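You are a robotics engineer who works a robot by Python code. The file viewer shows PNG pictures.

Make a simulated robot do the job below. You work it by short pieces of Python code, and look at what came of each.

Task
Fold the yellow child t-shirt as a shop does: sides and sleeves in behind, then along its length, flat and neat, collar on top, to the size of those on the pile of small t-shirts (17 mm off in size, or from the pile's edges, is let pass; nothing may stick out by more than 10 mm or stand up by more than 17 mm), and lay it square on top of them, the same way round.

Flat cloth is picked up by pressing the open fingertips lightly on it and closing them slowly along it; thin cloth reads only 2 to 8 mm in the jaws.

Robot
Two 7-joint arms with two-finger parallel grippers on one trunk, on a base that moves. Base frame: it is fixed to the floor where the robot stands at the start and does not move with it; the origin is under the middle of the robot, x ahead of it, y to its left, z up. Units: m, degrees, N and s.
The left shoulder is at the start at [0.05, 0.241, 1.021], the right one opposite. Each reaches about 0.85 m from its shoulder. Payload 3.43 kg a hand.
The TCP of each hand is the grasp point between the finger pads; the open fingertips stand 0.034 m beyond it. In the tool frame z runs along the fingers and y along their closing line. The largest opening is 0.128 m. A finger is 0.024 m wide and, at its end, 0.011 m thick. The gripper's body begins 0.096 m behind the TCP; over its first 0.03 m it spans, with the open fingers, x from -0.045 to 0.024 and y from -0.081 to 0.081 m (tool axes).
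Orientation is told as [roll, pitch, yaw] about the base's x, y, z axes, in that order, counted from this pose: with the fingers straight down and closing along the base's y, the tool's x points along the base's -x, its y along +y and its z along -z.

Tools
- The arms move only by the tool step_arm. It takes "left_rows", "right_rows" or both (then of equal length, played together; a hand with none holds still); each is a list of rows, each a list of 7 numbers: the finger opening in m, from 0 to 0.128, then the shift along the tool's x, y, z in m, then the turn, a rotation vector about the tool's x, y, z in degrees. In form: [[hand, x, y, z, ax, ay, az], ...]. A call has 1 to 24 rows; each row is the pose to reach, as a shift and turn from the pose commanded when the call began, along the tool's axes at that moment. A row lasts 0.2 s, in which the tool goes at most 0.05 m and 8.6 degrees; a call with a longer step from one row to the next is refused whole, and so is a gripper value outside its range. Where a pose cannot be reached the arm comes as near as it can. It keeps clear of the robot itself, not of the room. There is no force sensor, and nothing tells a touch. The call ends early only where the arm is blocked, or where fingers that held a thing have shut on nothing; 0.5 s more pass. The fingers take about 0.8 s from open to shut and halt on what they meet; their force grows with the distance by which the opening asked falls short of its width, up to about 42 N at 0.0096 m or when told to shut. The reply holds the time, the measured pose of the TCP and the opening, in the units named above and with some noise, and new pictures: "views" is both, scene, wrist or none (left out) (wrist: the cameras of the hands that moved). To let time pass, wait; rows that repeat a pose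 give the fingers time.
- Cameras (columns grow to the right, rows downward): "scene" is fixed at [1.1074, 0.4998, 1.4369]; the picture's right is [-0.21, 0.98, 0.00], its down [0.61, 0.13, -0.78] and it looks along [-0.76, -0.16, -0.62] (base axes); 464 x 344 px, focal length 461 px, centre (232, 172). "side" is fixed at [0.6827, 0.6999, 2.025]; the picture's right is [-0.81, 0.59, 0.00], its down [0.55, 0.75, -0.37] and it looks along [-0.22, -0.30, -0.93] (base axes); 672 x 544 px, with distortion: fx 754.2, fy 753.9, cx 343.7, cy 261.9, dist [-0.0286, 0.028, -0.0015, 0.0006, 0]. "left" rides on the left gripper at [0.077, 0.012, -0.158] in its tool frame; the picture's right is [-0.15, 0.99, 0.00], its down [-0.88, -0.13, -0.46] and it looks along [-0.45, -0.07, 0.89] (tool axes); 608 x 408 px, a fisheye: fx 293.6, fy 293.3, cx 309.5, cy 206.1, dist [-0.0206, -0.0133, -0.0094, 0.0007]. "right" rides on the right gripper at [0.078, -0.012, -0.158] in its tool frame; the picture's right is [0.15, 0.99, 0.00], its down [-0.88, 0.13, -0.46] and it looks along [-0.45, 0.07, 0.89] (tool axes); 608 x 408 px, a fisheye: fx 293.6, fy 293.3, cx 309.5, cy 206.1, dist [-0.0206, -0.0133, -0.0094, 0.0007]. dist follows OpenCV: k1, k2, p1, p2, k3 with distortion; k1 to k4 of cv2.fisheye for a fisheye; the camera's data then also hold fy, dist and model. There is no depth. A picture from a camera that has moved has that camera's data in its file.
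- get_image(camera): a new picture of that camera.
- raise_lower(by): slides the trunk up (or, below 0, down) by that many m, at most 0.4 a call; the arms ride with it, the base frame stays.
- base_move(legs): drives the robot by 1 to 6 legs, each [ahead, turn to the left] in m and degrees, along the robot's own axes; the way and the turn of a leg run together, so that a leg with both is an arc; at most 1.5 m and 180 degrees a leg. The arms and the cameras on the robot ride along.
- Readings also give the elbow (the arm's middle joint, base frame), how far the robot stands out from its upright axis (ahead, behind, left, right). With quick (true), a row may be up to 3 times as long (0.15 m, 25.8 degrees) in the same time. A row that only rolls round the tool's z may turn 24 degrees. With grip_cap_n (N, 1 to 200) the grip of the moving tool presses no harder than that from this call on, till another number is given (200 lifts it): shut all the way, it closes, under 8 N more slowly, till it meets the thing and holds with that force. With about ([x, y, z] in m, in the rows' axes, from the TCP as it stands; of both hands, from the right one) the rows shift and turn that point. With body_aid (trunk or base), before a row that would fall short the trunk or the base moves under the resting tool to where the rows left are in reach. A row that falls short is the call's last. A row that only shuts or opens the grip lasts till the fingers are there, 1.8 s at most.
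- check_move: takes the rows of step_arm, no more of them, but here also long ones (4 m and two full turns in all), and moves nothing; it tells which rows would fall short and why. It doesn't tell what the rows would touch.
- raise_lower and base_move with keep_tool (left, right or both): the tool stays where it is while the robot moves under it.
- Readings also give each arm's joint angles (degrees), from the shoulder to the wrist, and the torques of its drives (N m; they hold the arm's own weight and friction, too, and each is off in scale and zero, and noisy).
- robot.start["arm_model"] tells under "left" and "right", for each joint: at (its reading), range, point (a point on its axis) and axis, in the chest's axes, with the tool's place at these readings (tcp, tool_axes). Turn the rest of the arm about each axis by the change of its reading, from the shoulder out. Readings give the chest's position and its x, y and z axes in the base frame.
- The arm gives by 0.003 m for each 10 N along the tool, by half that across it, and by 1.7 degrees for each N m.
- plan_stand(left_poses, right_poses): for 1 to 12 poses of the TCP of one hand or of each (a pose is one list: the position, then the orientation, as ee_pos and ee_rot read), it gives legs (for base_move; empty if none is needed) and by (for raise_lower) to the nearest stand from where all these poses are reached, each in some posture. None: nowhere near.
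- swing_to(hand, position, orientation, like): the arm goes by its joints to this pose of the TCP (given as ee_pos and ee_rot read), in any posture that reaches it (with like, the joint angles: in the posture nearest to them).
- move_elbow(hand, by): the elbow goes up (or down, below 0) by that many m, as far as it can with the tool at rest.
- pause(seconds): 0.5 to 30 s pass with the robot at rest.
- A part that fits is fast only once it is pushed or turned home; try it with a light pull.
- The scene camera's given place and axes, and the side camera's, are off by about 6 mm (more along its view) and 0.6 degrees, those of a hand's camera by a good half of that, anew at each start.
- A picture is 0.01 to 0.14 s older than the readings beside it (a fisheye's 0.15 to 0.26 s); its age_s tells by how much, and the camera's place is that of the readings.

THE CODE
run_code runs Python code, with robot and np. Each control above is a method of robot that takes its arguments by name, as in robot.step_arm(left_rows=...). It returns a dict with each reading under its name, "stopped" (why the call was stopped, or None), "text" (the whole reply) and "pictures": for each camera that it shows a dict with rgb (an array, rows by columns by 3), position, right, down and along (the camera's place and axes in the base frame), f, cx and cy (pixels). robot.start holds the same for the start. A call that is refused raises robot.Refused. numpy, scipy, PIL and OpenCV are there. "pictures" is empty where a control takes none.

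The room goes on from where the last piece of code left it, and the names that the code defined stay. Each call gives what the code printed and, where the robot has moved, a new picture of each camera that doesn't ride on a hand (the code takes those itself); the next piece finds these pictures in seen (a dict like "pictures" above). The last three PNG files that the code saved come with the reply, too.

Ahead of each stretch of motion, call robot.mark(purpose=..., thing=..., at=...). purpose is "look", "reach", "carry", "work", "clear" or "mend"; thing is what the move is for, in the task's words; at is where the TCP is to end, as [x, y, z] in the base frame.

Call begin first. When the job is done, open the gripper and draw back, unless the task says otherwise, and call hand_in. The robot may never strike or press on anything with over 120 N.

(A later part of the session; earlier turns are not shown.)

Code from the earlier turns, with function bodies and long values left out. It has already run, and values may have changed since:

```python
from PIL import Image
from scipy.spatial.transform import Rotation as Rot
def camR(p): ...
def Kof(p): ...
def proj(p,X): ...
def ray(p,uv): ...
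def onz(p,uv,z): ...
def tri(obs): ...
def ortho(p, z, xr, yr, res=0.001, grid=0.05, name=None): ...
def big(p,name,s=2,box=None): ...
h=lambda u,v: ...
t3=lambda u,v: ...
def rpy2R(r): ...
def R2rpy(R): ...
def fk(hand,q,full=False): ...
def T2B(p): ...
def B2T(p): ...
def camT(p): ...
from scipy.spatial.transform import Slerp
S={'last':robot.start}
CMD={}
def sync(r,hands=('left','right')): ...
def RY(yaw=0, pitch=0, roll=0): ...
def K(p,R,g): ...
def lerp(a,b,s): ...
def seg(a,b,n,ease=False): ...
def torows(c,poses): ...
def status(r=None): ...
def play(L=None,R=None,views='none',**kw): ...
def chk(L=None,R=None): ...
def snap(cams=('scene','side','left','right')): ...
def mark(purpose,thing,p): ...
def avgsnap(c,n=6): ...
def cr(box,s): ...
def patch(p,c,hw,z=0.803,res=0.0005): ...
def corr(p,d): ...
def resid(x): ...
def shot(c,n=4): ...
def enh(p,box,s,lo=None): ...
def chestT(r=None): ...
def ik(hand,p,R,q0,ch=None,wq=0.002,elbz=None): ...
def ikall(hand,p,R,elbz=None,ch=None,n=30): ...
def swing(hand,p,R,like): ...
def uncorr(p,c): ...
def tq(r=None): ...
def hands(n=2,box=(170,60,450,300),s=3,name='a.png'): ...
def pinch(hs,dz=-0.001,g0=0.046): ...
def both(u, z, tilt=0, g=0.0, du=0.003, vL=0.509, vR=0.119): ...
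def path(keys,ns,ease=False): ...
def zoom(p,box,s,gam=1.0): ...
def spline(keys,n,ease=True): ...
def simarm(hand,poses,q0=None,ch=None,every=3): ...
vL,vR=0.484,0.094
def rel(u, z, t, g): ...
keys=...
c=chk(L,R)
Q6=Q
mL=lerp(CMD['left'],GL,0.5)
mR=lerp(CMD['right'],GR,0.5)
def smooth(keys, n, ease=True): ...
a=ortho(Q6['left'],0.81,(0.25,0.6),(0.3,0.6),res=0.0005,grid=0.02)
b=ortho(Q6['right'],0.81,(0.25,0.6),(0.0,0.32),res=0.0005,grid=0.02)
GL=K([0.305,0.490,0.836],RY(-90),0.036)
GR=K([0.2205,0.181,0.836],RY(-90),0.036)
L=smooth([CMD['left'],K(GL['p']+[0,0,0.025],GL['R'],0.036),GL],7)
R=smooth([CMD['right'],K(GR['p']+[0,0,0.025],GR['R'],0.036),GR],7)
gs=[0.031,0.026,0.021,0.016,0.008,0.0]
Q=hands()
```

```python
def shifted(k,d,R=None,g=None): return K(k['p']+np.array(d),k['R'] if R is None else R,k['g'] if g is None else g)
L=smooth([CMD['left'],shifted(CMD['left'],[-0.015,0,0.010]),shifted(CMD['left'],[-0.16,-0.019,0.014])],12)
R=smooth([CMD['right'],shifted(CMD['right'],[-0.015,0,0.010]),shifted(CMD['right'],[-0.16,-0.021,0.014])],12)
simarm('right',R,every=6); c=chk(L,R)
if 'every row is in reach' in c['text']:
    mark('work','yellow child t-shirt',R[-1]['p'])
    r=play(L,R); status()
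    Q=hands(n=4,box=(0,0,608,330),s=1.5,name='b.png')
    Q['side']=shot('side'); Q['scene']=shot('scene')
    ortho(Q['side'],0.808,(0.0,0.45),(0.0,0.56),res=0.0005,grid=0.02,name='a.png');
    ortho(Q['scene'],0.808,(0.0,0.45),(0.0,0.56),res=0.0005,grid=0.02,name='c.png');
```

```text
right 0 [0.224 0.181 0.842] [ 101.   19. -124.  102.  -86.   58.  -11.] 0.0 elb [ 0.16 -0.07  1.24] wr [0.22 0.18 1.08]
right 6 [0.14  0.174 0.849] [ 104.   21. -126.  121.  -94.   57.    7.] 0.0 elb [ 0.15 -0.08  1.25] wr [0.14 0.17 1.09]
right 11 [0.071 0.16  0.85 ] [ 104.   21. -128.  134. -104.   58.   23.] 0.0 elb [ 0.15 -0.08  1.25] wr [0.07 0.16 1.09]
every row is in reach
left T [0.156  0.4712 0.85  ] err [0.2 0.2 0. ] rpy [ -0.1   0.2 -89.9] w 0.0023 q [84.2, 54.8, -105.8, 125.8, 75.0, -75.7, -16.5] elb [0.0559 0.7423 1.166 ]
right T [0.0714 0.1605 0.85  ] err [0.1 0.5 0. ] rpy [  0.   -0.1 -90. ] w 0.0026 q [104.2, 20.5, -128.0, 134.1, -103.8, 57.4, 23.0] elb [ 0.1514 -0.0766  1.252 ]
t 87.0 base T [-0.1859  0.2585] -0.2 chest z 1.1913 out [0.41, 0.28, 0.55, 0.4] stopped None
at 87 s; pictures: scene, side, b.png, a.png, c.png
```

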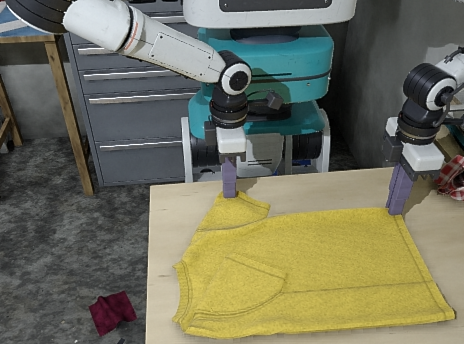

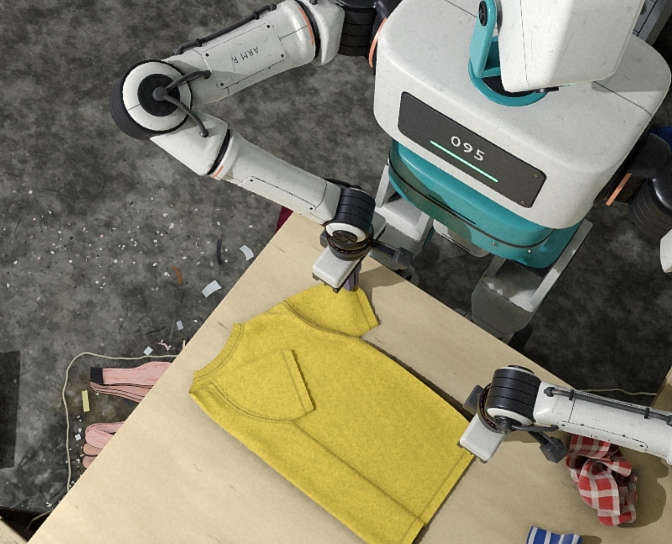

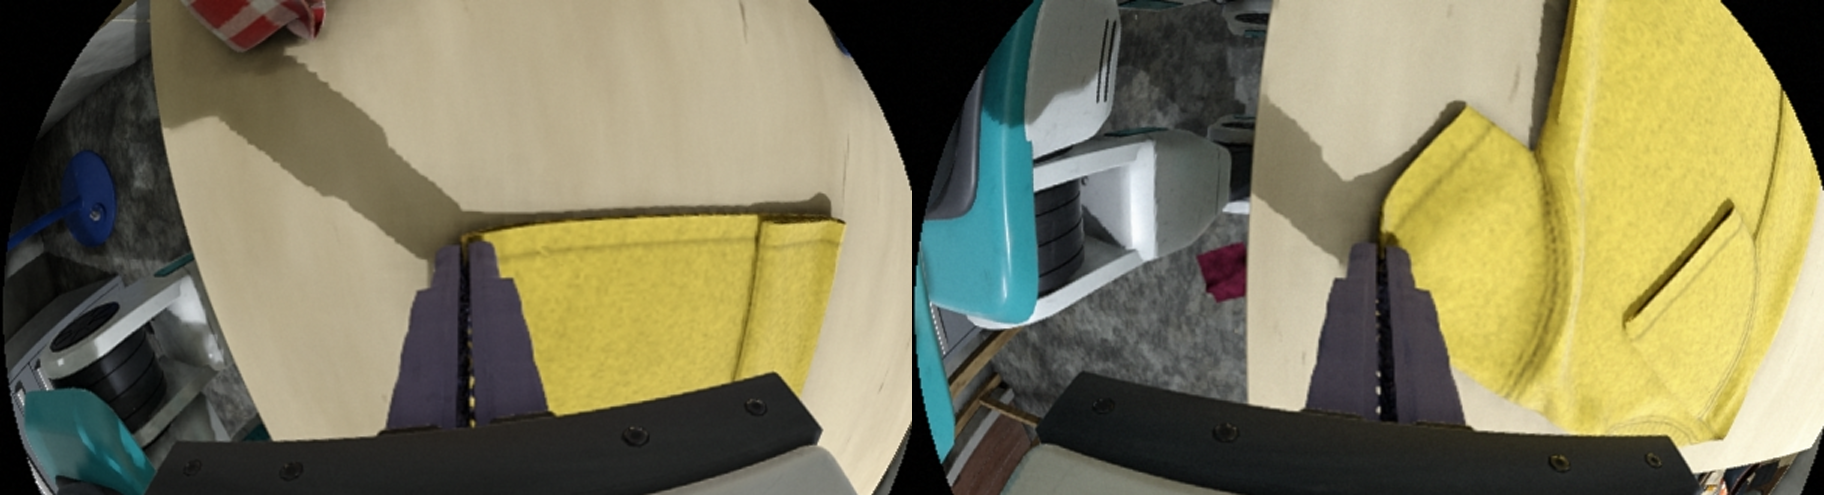

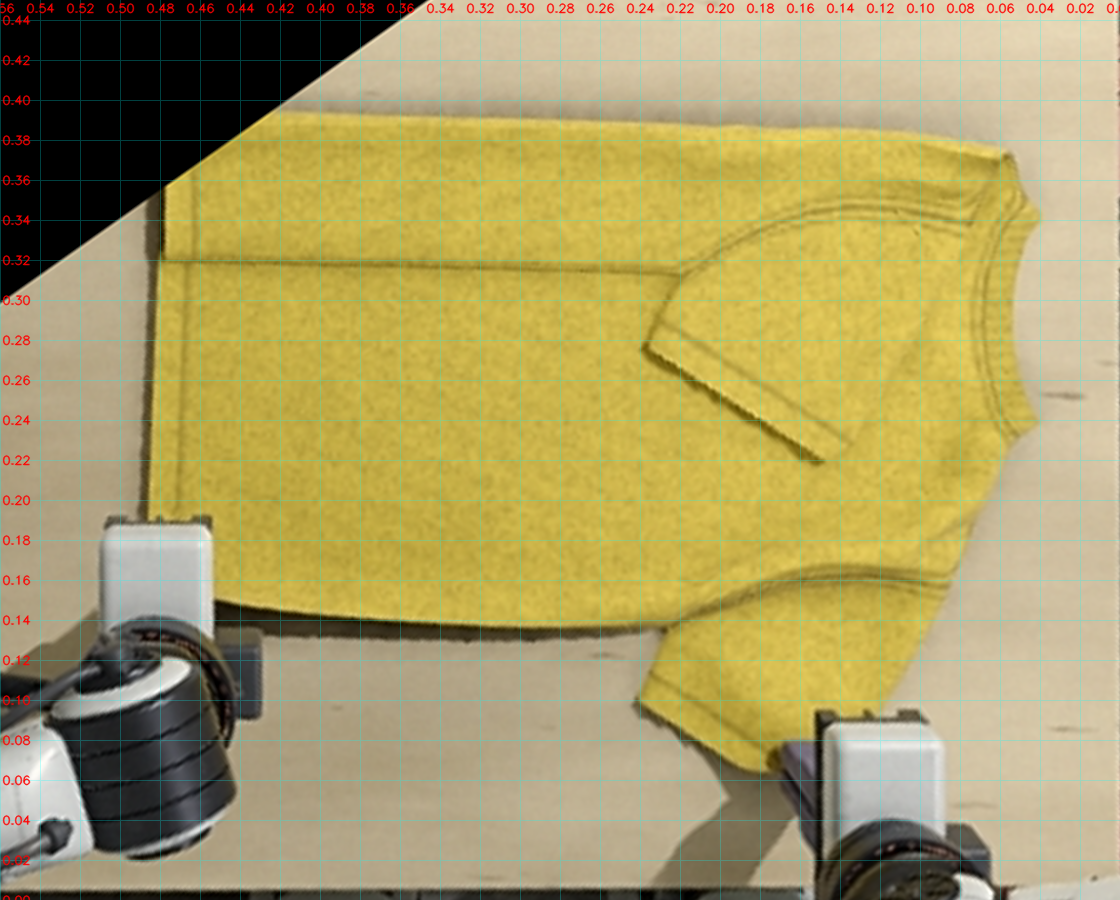

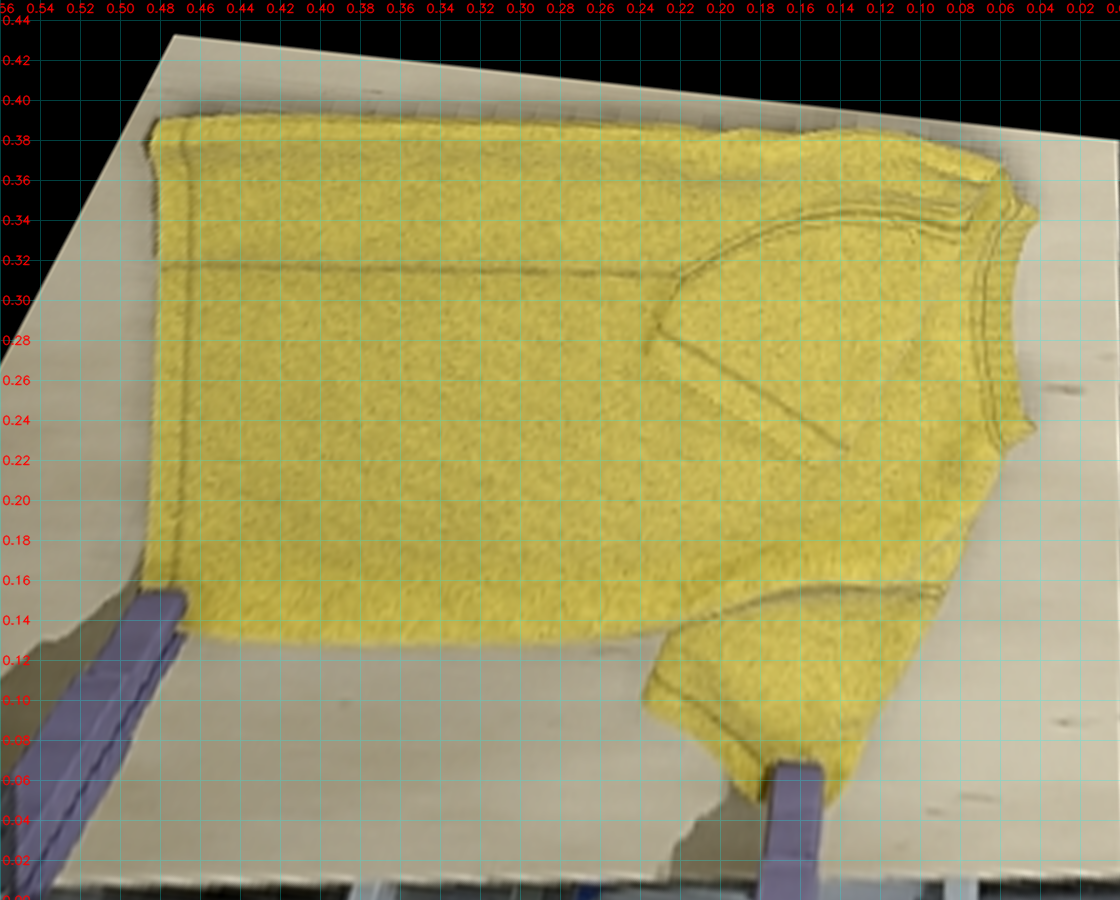

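```python
def tipK(u,v,z,t,g=0.0,yaw=-90):
    R=Rot.from_euler('y',-t,degrees=True).as_matrix()@RY(yaw)
    return K(np.array([u,v,z])-R[:,2]*0.034,R,g)
n=18; L=[];R=[]
for i in range(1,n+1):
    s=i/n; s=0.6*s+0.4*(0.5-0.5*np.cos(np.pi*s)); th=np.pi*s; c=(1-np.cos(th))/2
    L.append(tipK(0.156+(0.258-0.156)*c,0.471-0.003*c,0.816+0.004*c+0.033*np.sin(th),-30*c))
    R.append(tipK(0.0714+(0.324-0.0714)*c,0.160-0.007*c,0.816+0.010*c+0.095*np.sin(th),-16*c))
simarm('left',L,every=9); simarm('right',R,every=9); c=chk(L,R)
def look2(xr=(0.1,0.45),yr=(0.0,0.56),z=0.812):
    Q=hands(n=4,box=(0,0,608,330),s=1.5,name='b.png')
    Q['side']=shot('side'); Q['scene']=shot('scene')
    ortho(Q['side'],z,xr,yr,res=0.0005,grid=0.02,name='a.png');
    ortho(Q['scene'],z,xr,yr,res=0.0005,grid=0.02,name='c.png'); return Q
if 'every row is in reach' in c['text']:
    mark('work','yellow child t-shirt',R[-1]['p'])
    r=play(L,R); status(); Q=look2()
```

```text
left 0 [0.156 0.471 0.854] [  85.   55. -106.  126.   76.  -76.  -17.] 0.0 elb [0.05 0.74 1.17] wr [0.16 0.47 1.09]
left 9 [0.228 0.469 0.883] [  86.   41. -100.   93.  101.  -89.  -39.] 0.0 elb [0.11 0.69 1.17] wr [0.3  0.47 1.11]
left 17 [0.275 0.468 0.849] [  81.   26. -101.   60.  107.  -98.  -56.] 0.0 elb [0.15 0.62 1.14] wr [0.39 0.47 1.05]
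right 0 [0.072 0.16  0.861] [ 106.   21. -127.  135. -102.   58.   22.] 0.0 elb [ 0.15 -0.08  1.26] wr [0.07 0.16 1.1 ]
right 9 [0.23  0.156 0.948] [ 108.   25. -115.   98.  -66.   76.  -26.] 0.0 elb [ 0.14 -0.1   1.27] wr [0.27 0.16 1.18]
right 17 [0.333 0.153 0.859] [  90.   10. -115.   53.  -64.   82.  -52.] 0.0 elb [ 0.17 -0.02  1.18] wr [0.4  0.15 1.09]
every row is in reach
left T [0.275  0.4678 0.8492] err [ 0.  -0.2 -0.2] rpy [-30.1   0.1 -90. ] w 0.0023 q [80.7, 25.4, -101.1, 59.3, 107.1, -98.0, -56.6] elb [0.1467 0.6144 1.142 ]
right T [0.3336 0.1538 0.8591] err [0.2 0.8 0.4] rpy [-16.    0.  -89.9] w 0.0026 q [90.1, 9.3, -115.7, 52.7, -63.4, 82.4, -52.1] elb [ 0.1701 -0.0153  1.184 ]
t 91.1 base T [-0.1859  0.2585] -0.2 chest z 1.1921 out [0.64, 0.28, 0.42, 0.35] stopped None
at 91 s; pictures: scene, side, b.png, a.png, c.png
```

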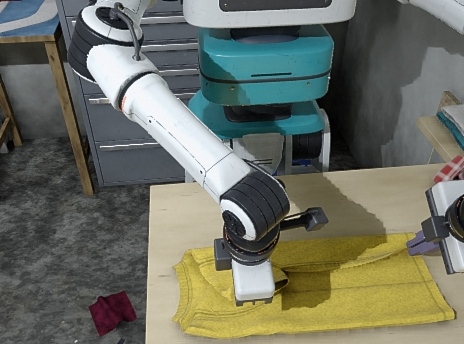

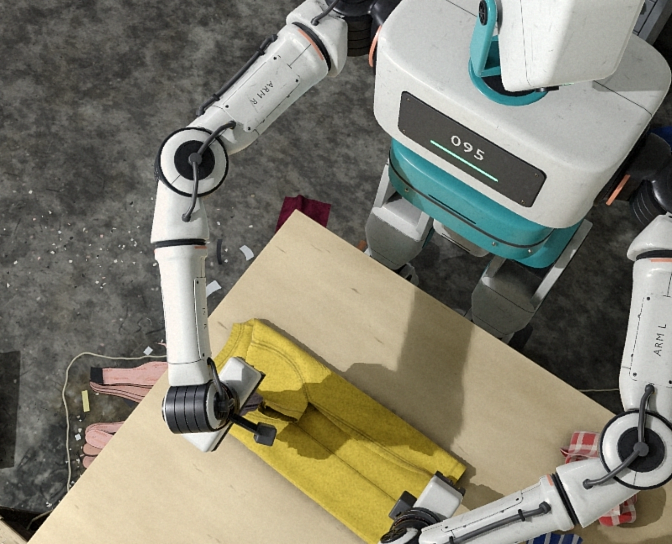

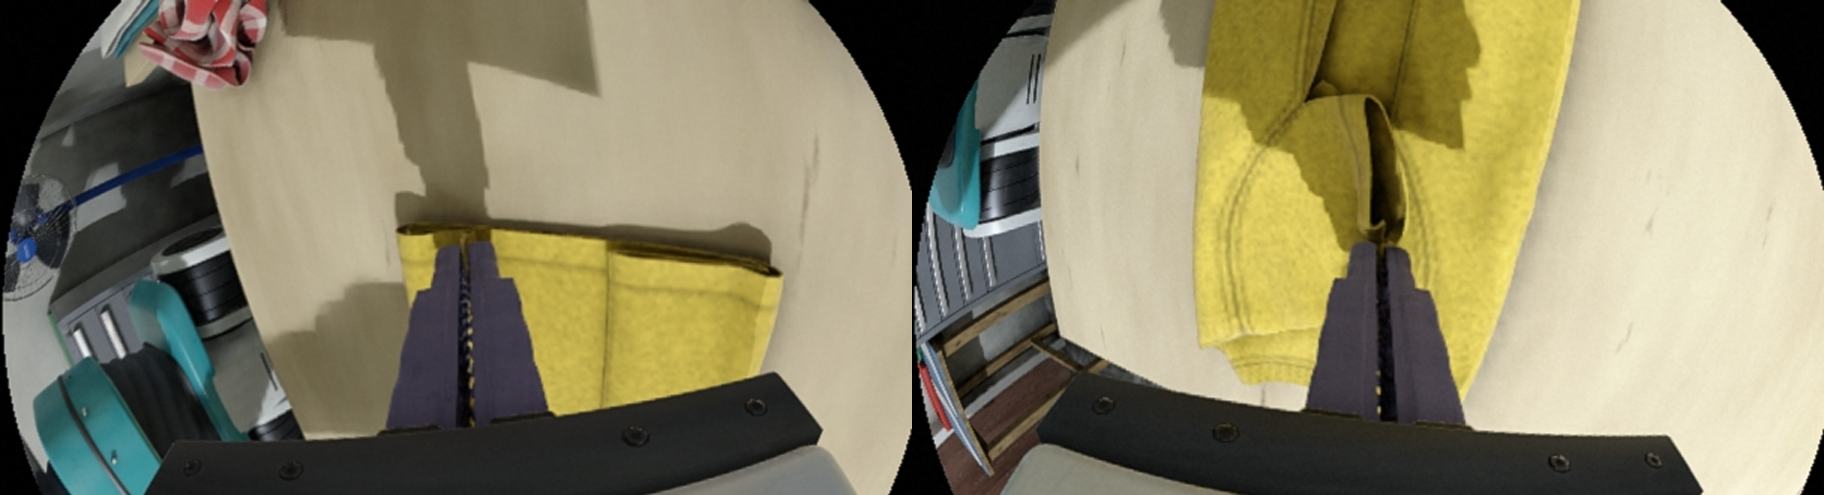

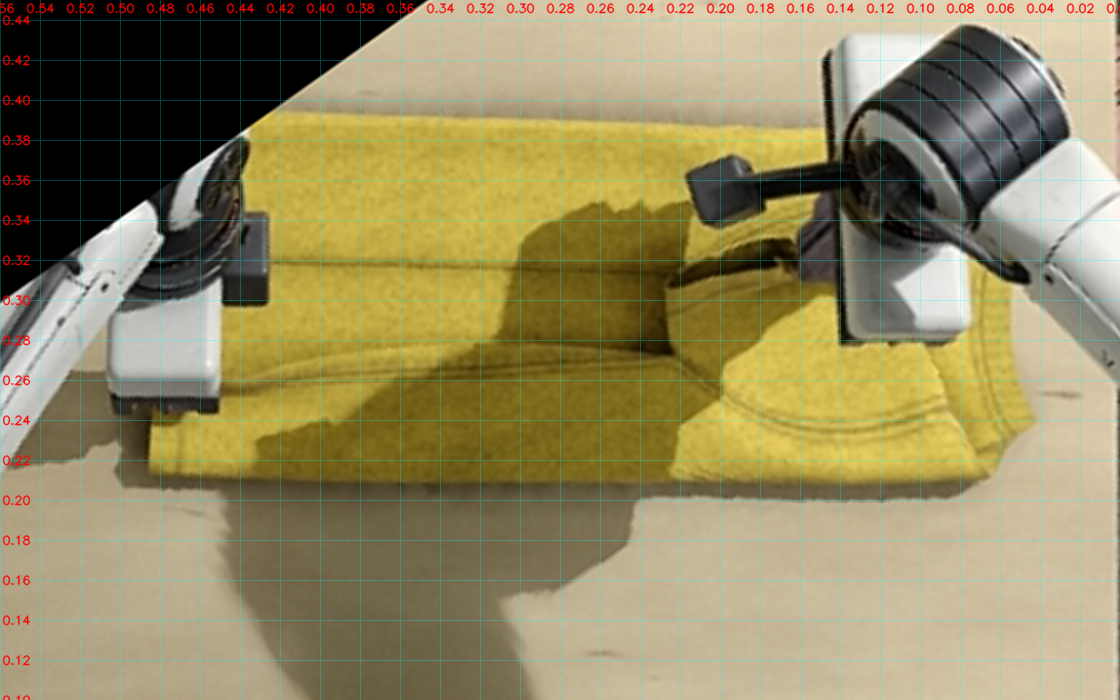

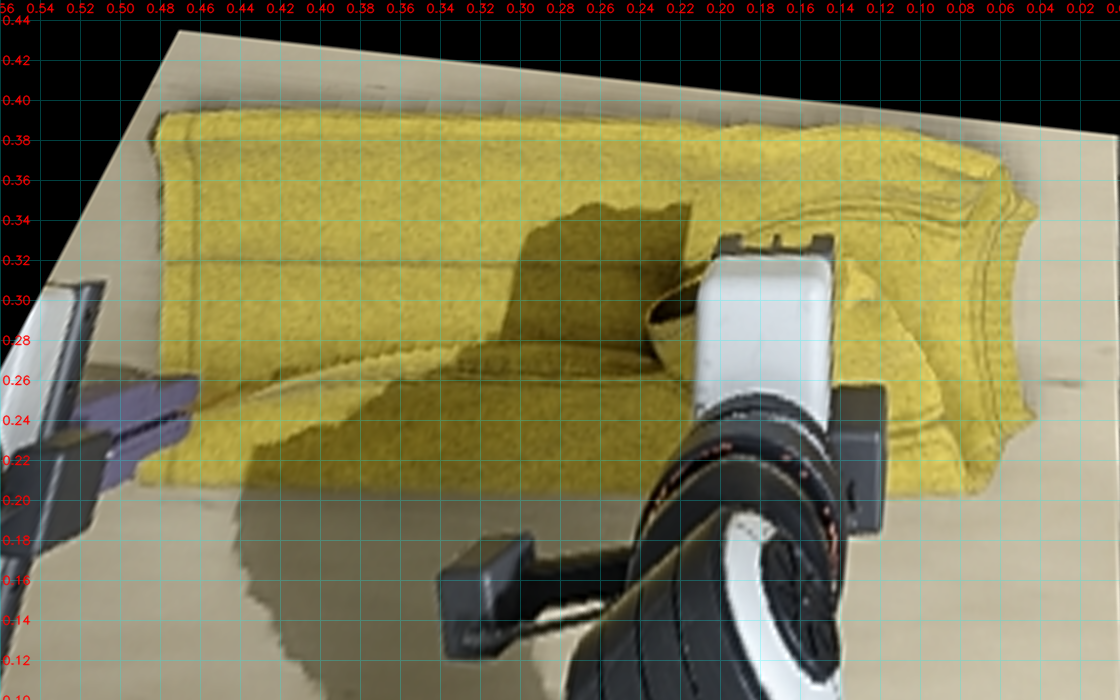

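```python
def nearK(u,v,z,t,g):  # (u,z): near finger's inner tip
    a=np.radians(t); return tipK(u+np.cos(a)*g/2,v,z+np.sin(a)*g/2,t,g)
kl=[tipK(0.257,0.468,0.817,-28),nearK(0.246,0.468,0.826,-24,0.022),nearK(0.256,0.468,0.822,-13,0.026),nearK(0.275,0.468,0.816,-3,0.028),nearK(0.298,0.468,0.815,0,0.03),nearK(0.302,0.468,0.86,0,0.04)]
kr=[tipK(0.320,0.153,0.823,-15),nearK(0.309,0.153,0.829,-13,0.022),nearK(0.322,0.153,0.827,-7,0.026),nearK(0.345,0.153,0.823,-2,0.028),nearK(0.372,0.153,0.823,0,0.03),nearK(0.372,0.153,0.87,0,0.04)]
L,R=path(list(zip(kl,kr)),[1,3,2,2,2,3]); c=chk(L,R)
if 'every row is in reach' in c['text']:
    mark('clear','yellow child t-shirt',R[-1]['p'])
    r=play(L,R); status(); Q=look2()
```

```text
every row is in reach
left T [0.3222 0.4683 0.8944] err [0.2 0.3 0.4] rpy [  0.3  -0.1 -90.2] w 0.0403 q [89.3, 39.2, -100.0, 88.8, 89.5, -79.3, -40.5] elb [0.1151 0.68   1.185 ]
right T [0.3919 0.1532 0.9048] err [-0.1  0.2  0.8] rpy [ -0.1   0.1 -89.9] w 0.0396 q [97.6, 11.7, -116.9, 59.2, -69.7, 72.7, -47.6] elb [ 0.1678 -0.0283  1.224 ]
t 94.4 base T [-0.1859  0.2585] -0.2 chest z 1.192 out [0.64, 0.28, 0.49, 0.36] stopped None
at 94 s; pictures: scene, side, b.png, a.png, c.png
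```

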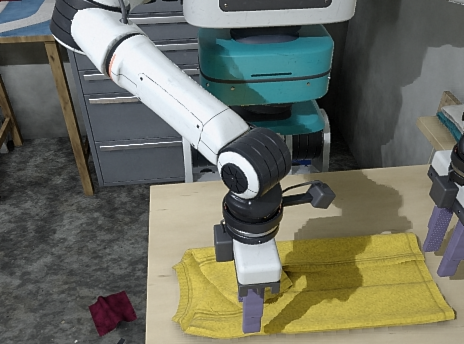

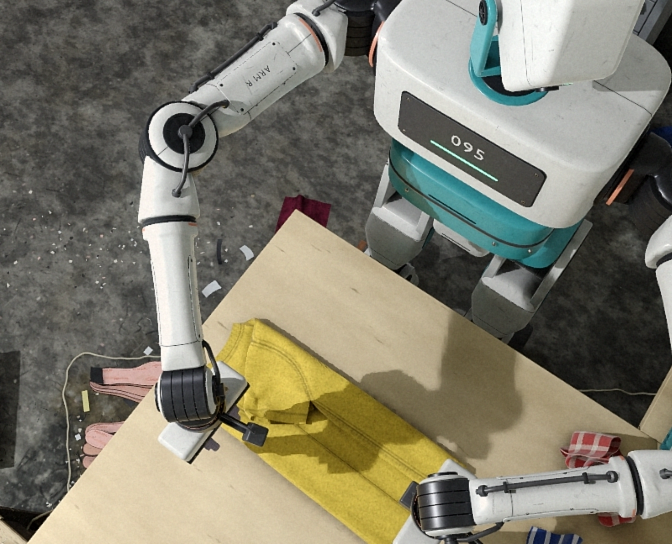

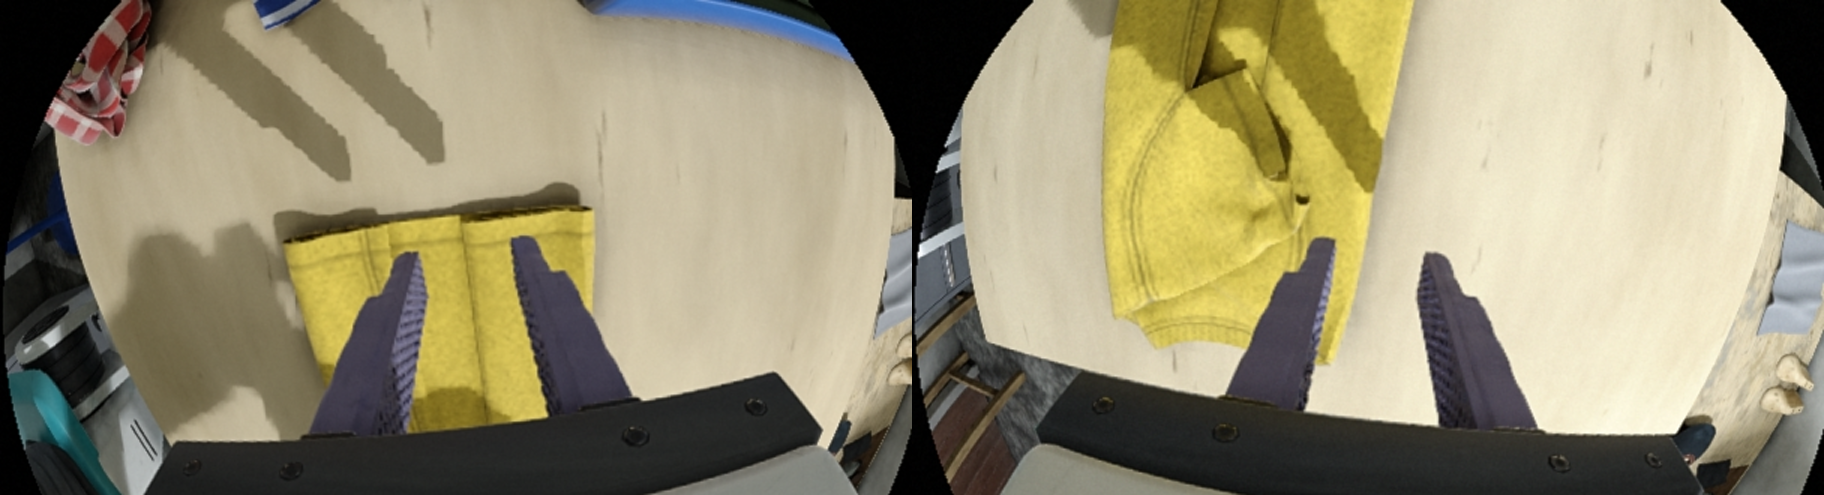

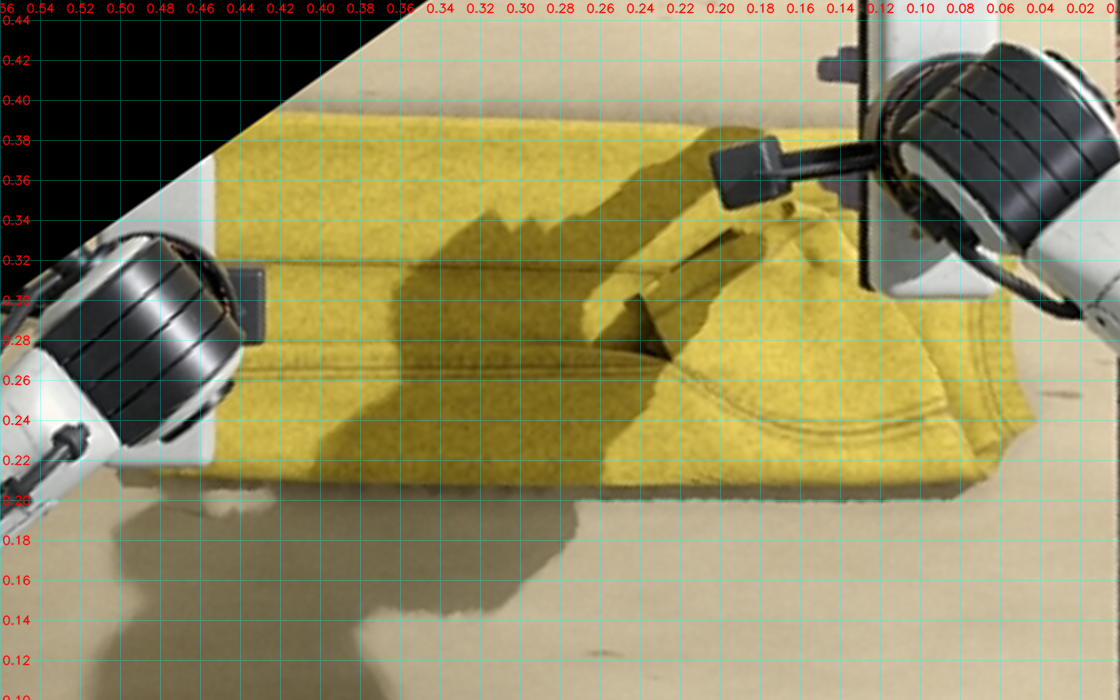

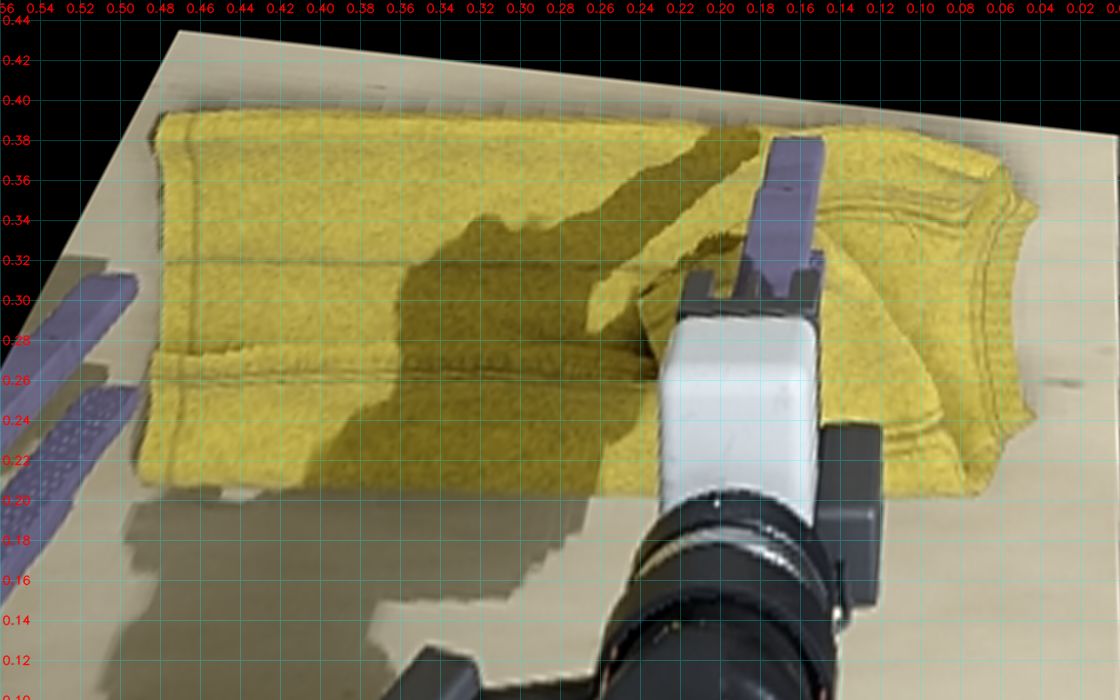

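```python
Q={c:shot(c,8) for c in ['left','right','side','scene']}
Image.fromarray(zoom(Q['right'],(110,0,350,260),5,0.9)).save('a.png')
Image.fromarray(zoom(Q['scene'],(160,225,340,344),8,0.9)).save('b.png')
Image.fromarray(zoom(Q['left'],(170,110,410,200),6,0.8)).save('c.png')
Q7=Q
```

```text
at 94 s; pictures: a.png, b.png, c.png
```

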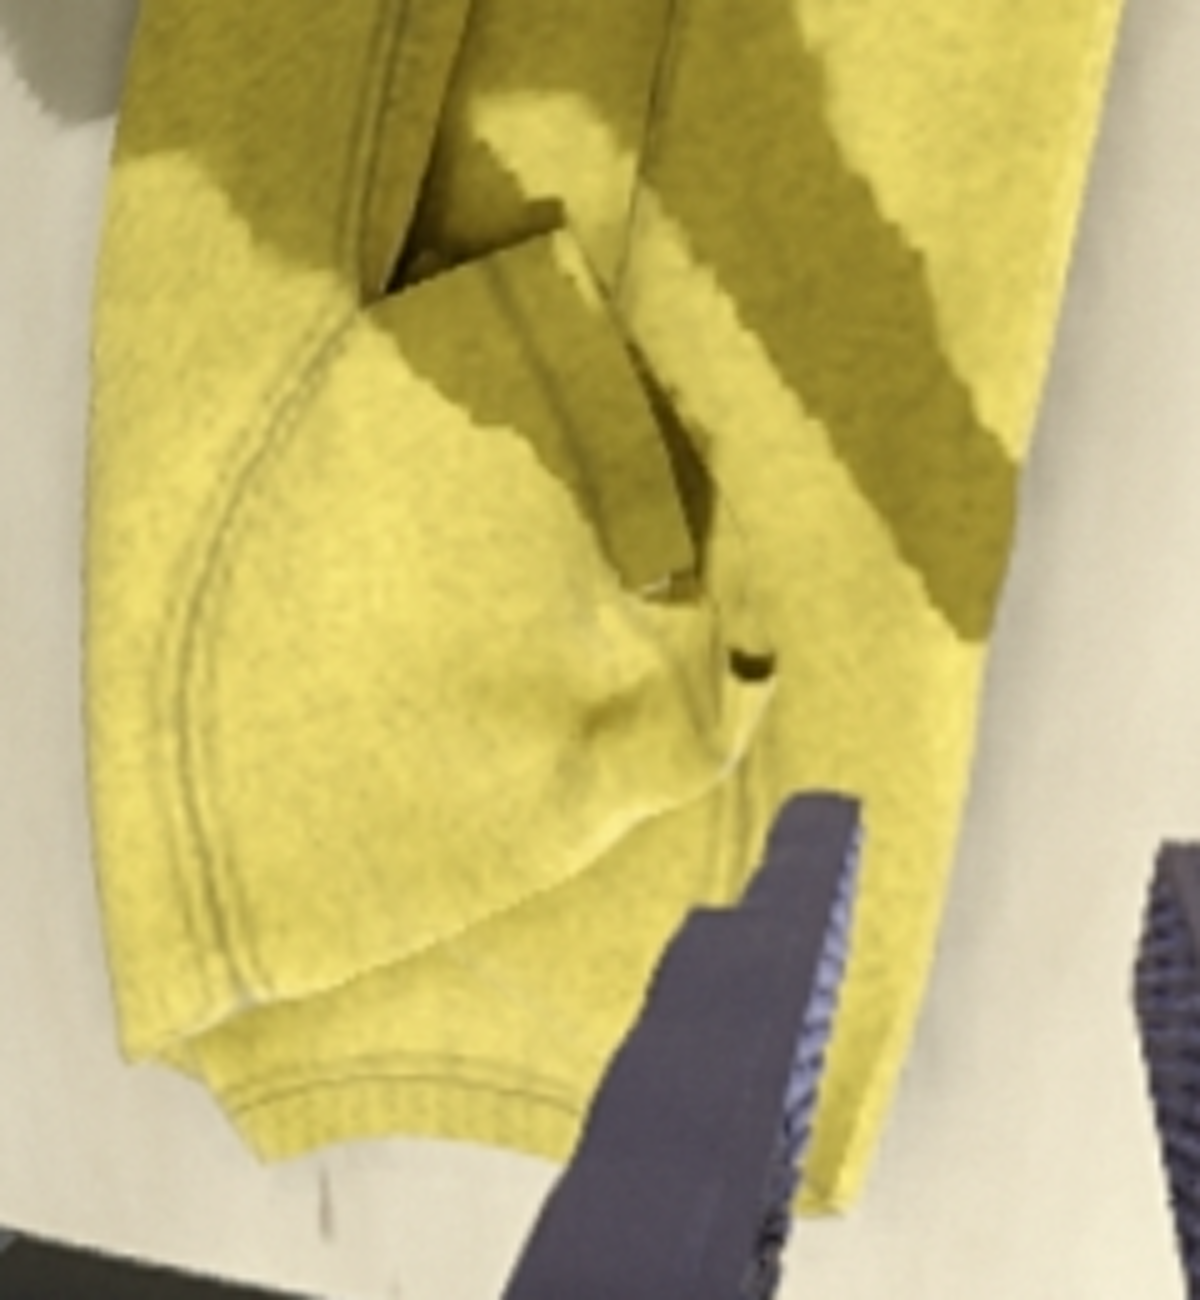

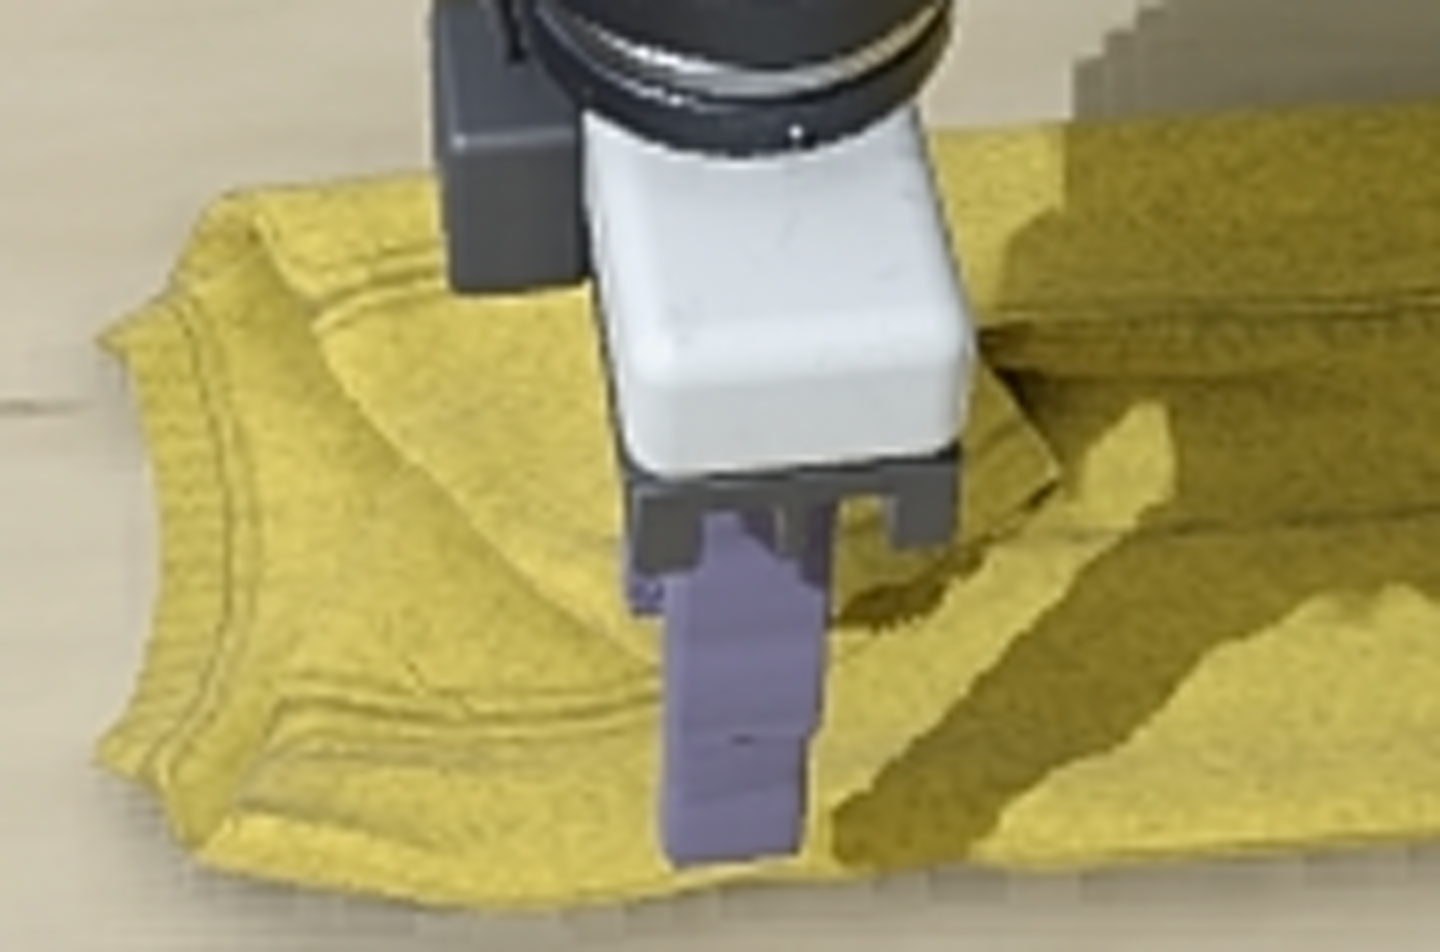

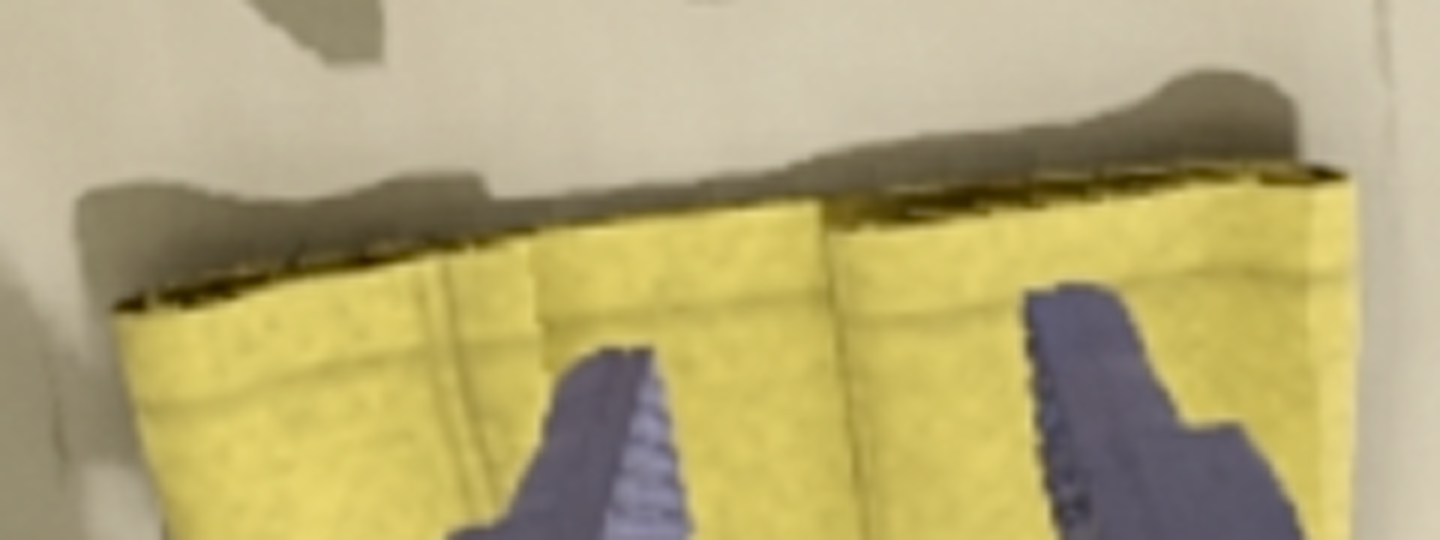

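```python
def zK(u,v,z,lean,tilt,g,yaw):
    # fingertip centre (u,v,z); lean>0: wrist toward the robot; tilt>0: wrist toward +v
    R=Rot.from_euler('x',-tilt,degrees=True).as_matrix()@Rot.from_euler('y',-lean,degrees=True).as_matrix()@RY(yaw)
    return K(np.array([u,v,z])-R[:,2]*0.034,R,g)
GL=zK(0.225,0.073,0.855,12,0,0.056,0); GR=zK(0.364,0.066,0.855,0,0,0.052,180)
L=smooth([CMD['left'],zK(0.24,0.27,0.885,8,0,0.05,-30),GL],18)
R=smooth([CMD['right'],zK(0.38,0.09,0.875,0,0,0.046,-150),GR],12); R+= [R[-1]]*6
print(GL['R'][:,2],zK(0,0,0,0,20,0,0)['R'][:,2])
simarm('left',L,every=6); simarm('right',R,every=6); c=chk(L,R)
```

```text
[ 0.2079  0.     -0.9781] [ 0.     -0.342  -0.9397]
left 0 [0.315 0.458 0.897] [  90.   39. -100.   91.   89.  -79.  -34.] 0.0 elb [0.12 0.68 1.19] wr [0.31 0.46 1.13]
left 6 [0.255 0.346 0.916] [ 91.  29. -98. 105.  84. -80.  25.] 0.0 elb [0.14 0.63 1.19] wr [0.23 0.35 1.15]
left 12 [0.224 0.183 0.911] [ 88.   0. -97.  92.  78. -83.  77.] 0.0 elb [0.17 0.48 1.18] wr [0.18 0.18 1.14]
left 17 [0.218 0.073 0.888] [ 84. -21. -98.  67.  75. -82.  90.] 0.0 elb [0.14 0.37 1.16] wr [0.17 0.07 1.12]
right 0 [0.392 0.147 0.905] [  98.   13. -117.   60.  -70.   72.  -43.] 0.0 elb [ 0.17 -0.03  1.23] wr [0.39 0.15 1.14]
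right 6 [0.382 0.094 0.909] [ 103.   20. -123.   68.  -67.   69.    5.] 0.0 elb [ 0.15 -0.07  1.25] wr [0.38 0.09 1.15]
right 12 [0.364 0.066 0.889] [ 105.   24. -129.   75.  -66.   63.   40.] 0.0 elb [ 0.14 -0.09  1.25] wr [0.36 0.07 1.13]
right 17 [0.364 0.066 0.889] [ 105.   24. -129.   75.  -66.   63.   40.] 0.0 elb [ 0.14 -0.09  1.25] wr [0.36 0.07 1.13]
left hand would fall short: row 18 (row 18: the arm would meet the robot's body; short by 0.017 m and 2.0 degrees; no clear posture reaches the last pose from here; it does with the tool turned by [-14.0, -5.0, -3.0] degrees about the base axes; with body_aid the robot looks for a place from which the rows are in reach)
at 94 s; pictures: scene, side
```

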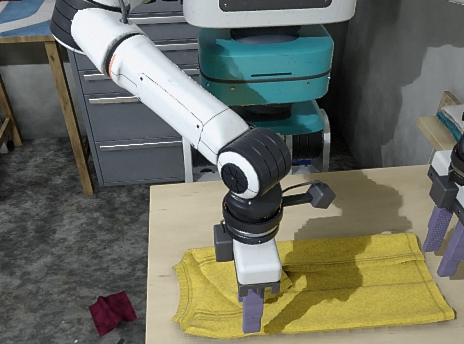

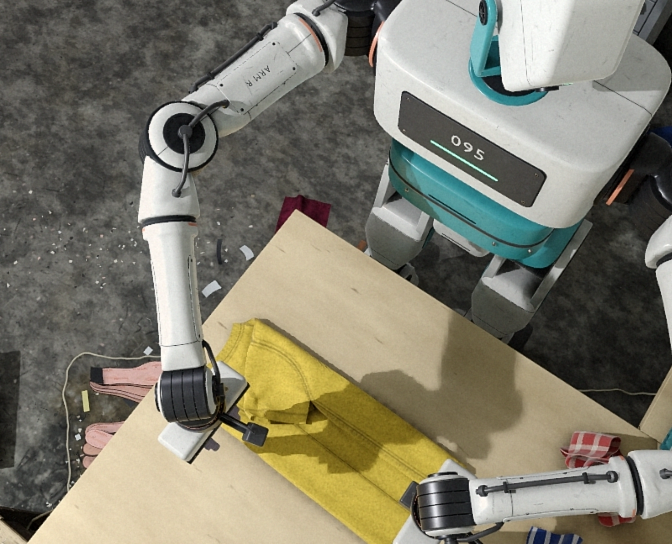

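```python
c0,A0=chestT()
def chH(hd,dxy=(0,0),dz=0): return (c0+np.array([dxy[0],dxy[1],dz]),Rot.from_euler('z',hd,degrees=True).as_matrix())
def segdist(a,b,c,d):
    s=np.linspace(0,1,25); A=a+(b-a)*s[:,None]; B=c+(d-c)*s[:,None]
    return np.min(np.linalg.norm(A[:,None]-B[None],axis=2))
def pair(l,r,ch,ql=None,qr=None,tag=''):
    ql=np.array(S['last']['left_joint angles'] if ql is None else ql,float); qr=np.array(S['last']['right_joint angles'] if qr is None else qr,float)
    ql,el,pl=ik('left',l['p'],l['R'],ql,ch); qr,er,pr=ik('right',r['p'],r['R'],qr,ch)
    d=min(segdist(pl[3],pl[5],pr[3],pr[5]),segdist(pl[5],l['p']-l['R'][:,2]*0.1,pr[3],pr[5]),segdist(pl[3],pl[5],pr[5],r['p']-r['R'][:,2]*0.1))
    print(tag,'L',np.round(ql),round(el,4),'R',np.round(qr),round(er,4),'gap',round(d,3)); return ql,qr
for lL,lR in ((12,0),(18,8)):
  print('lean',lL,lR)
  for hd in (-8,-12,-16):
    pair(zK(0.225,0.073,0.803,lL,0,0,0),zK(0.364,0.066,0.803,lR,0,0,180),chH(hd),tag=f'start {hd}')
    pair(zK(0.23,0.268,0.966,lL,0,0,0),zK(0.37,0.268,0.966,lR,0,0,180),chH(hd),tag=f'apex {hd}')
  for hd in (30,36,42):
    pair(zK(0.23,0.268,0.966,lL,0,0,0),zK(0.37,0.268,0.966,lR,0,0,180),chH(hd),tag=f'apex {hd}')
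    pair(zK(0.235,0.44,0.825,lL,20,0,0),zK(0.374,0.445,0.825,lR,20,0,180),chH(hd),tag=f'end {hd}')
```

```text
lean 12 0
start -8 L [ 72. -11. -93.  73.  61. -86.  94.] 0.0 R [  95.   10. -128.   59.  -64.   62.   33.] 0.0 gap 0.128
apex -8 L [100.  26. -93. 116.  87. -89.  98.] 0.0 R [ 102.  -20. -116.   29.  -58.   86.   38.] 0.0 gap 0.112
start -12 L [ 71.  -6. -91.  77.  59. -88.  97.] 0.0 R [  92.    3. -125.   51.  -65.   65.   29.] 0.0 gap 0.117
apex -12 L [100.  31. -93. 119.  87. -90. 100.] 0.0 R [ 95. -23. -90.  27. -86.  92.  38.] 0.0086 gap 0.109
start -16 L [ 70.  -1. -90.  82.  58. -90. 100.] 0.0 R [  89.   -4. -123.   41.  -65.   68.   25.] 0.0 gap 0.102
apex -16 L [100.  36. -93. 123.  87. -91. 103.] 0.0 R [ 95. -23. -90.  33. -86.  90.  40.] 0.0221 gap 0.114
apex 30 L [ 99. -18. -91.  79.  88. -84.  68.] 0.0 R [ 133.   35. -147.   95.  -54.   64.   64.] 0.0 gap 0.176
end 30 L [ 76.  20. -93.  90.  84. -61.  41.] 0.0 R [  81.  -16. -123.    8.  -72.   93.   54.] 0.0057 gap 0.144
apex 36 L [ 99. -23. -90.  76.  88. -83.  63.] 0.0047 R [ 137.   47. -147.  102.  -62.   68.   69.] 0.0 gap 0.187
end 36 L [ 76.  11. -93.  82.  87. -61.  36.] 0.0 R [  90.   -1. -130.   34.  -64.   87.   66.] 0.0 gap 0.17
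apex 42 L [ 99. -23. -90.  79.  88. -79.  61.] 0.0251 R [ 123.   68. -122.  107.  -79.   86.   77.] 0.0 gap 0.204
end 42 L [ 76.   3. -94.  75.  90. -62.  30.] 0.0 R [  96.   10. -137.   50.  -59.   80.   72.] 0.0 gap 0.18
lean 18 8
start -8 L [ 67. -11. -91.  77.  49. -91.  97.] 0.0 R [  98.   14. -130.   72.  -75.   52.   45.] 0.0 gap 0.143
apex -8 L [ 94.  25. -88. 121.  77. -96. 102.] 0.0 R [ 110.  -13. -120.   52.  -59.   72.   49.] 0.0 gap 0.134
start -12 L [ 66.  -7. -89.  81.  48. -93.  99.] 0.0 R [  97.    8. -128.   66.  -73.   53.   41.] 0.0 gap 0.135
apex -12 L [ 94.  30. -88. 124.  78. -96. 105.] 0.0 R [ 107.  -20. -118.   43.  -60.   75.   45.] 0.0 gap 0.124
start -16 L [ 65.  -2. -88.  85.  47. -95. 101.] 0.0 R [  94.    2. -126.   60.  -71.   55.   37.] 0.0 gap 0.126
apex -16 L [ 95.  35. -89. 128.  79. -97. 108.] 0.0 R [ 95. -23. -90.  37. -91.  86.  44.] 0.0037 gap 0.118
apex 30 L [ 94. -16. -88.  87.  77. -86.  73.] 0.0 R [ 136.   36. -147.  104.  -65.   59.   75.] 0.0 gap 0.175
end 30 L [ 70.  23. -88.  96.  73. -60.  46.] 0.0 R [  89.  -10. -131.   32.  -70.   84.   68.] 0.0 gap 0.161
apex 36 L [ 95. -22. -88.  82.  78. -84.  69.] 0.0 R [ 125.   58. -125.  110.  -83.   78.   83.] 0.0 gap 0.178
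end 36 L [ 71.  15. -89.  90.  76. -59.  41.] 0.0 R [  96.    0. -136.   49.  -66.   79.   75.] 0.0 gap 0.171
apex 42 L [ 98. -23. -90.  83.  81. -78.  66.] 0.0163 R [ 119.   71. -116.  115.  -89.   87.   85.] 0.0 gap 0.187
end 42 L [ 73.   7. -91.  83.  79. -59.  36.] 0.0 R [ 101.    8. -142.   61.  -63.   73.   80.] 0.0 gap 0.176
at 94 s; pictures: none, as the robot has not moved
```

```python
GL=zK(0.225,0.073,0.855,17,0,0.056,0); GR=zK(0.364,0.066,0.855,7,0,0.052,180)
mark('reach','yellow child t-shirt',GL['p'])
r=robot.base_move(legs=[[0,-9.0]]); sync(r); status()
L=smooth([CMD['left'],zK(0.245,0.25,0.882,11,0,0.05,-35),GL],18)
R=smooth([CMD['right'],GR],14); R+= [R[-1]]*4
c=chk(L,R)
if 'every row is in reach' in c['text']:
    r=play(L,R); status(); Q=look2()
```

```text
left T [0.3487 0.3841 0.8942] err [0. 0. 0.] rpy [  0.3   0.  -99.3] w 0.0403 q [89.2, 39.2, -100.0, 88.8, 89.4, -79.3, -40.4] elb [0.1784 0.6269 1.185 ]
right T [0.3679 0.0626 0.9043] err [0. 0. 0.] rpy [ -0.2   0.1 -99. ] w 0.0396 q [97.5, 11.7, -116.9, 59.1, -69.8, 72.7, -47.7] elb [ 0.1173 -0.0809  1.223 ]
t 95.8 base T [-0.1876  0.2593] -9.1 chest z 1.1921 out [0.64, 0.28, 0.49, 0.36] stopped None
every row is in reach
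left T [0.2147 0.0737 0.8877] err [-0.4  0.7  0.2] rpy [ -0.1 -16.9   0.1] w 0.0554 q [83.9, -9.9, -97.8, 81.4, 68.4, -86.0, 103.0] elb [0.1842 0.3695 1.155 ]
right T [0.3602 0.0662 0.8891] err [0.4 0.2 0.4] rpy [  0.    6.9 179.8] w 0.0515 q [103.6, 13.5, -127.0, 72.2, -69.8, 58.4, 41.8] elb [ 0.1096 -0.0909  1.249 ]
t 99.8 base T [-0.1876  0.2593] -9.1 chest z 1.1893 out [0.65, 0.28, 0.3, 0.37] stopped None
at 100 s; pictures: scene, side, b.png, a.png, c.png
```

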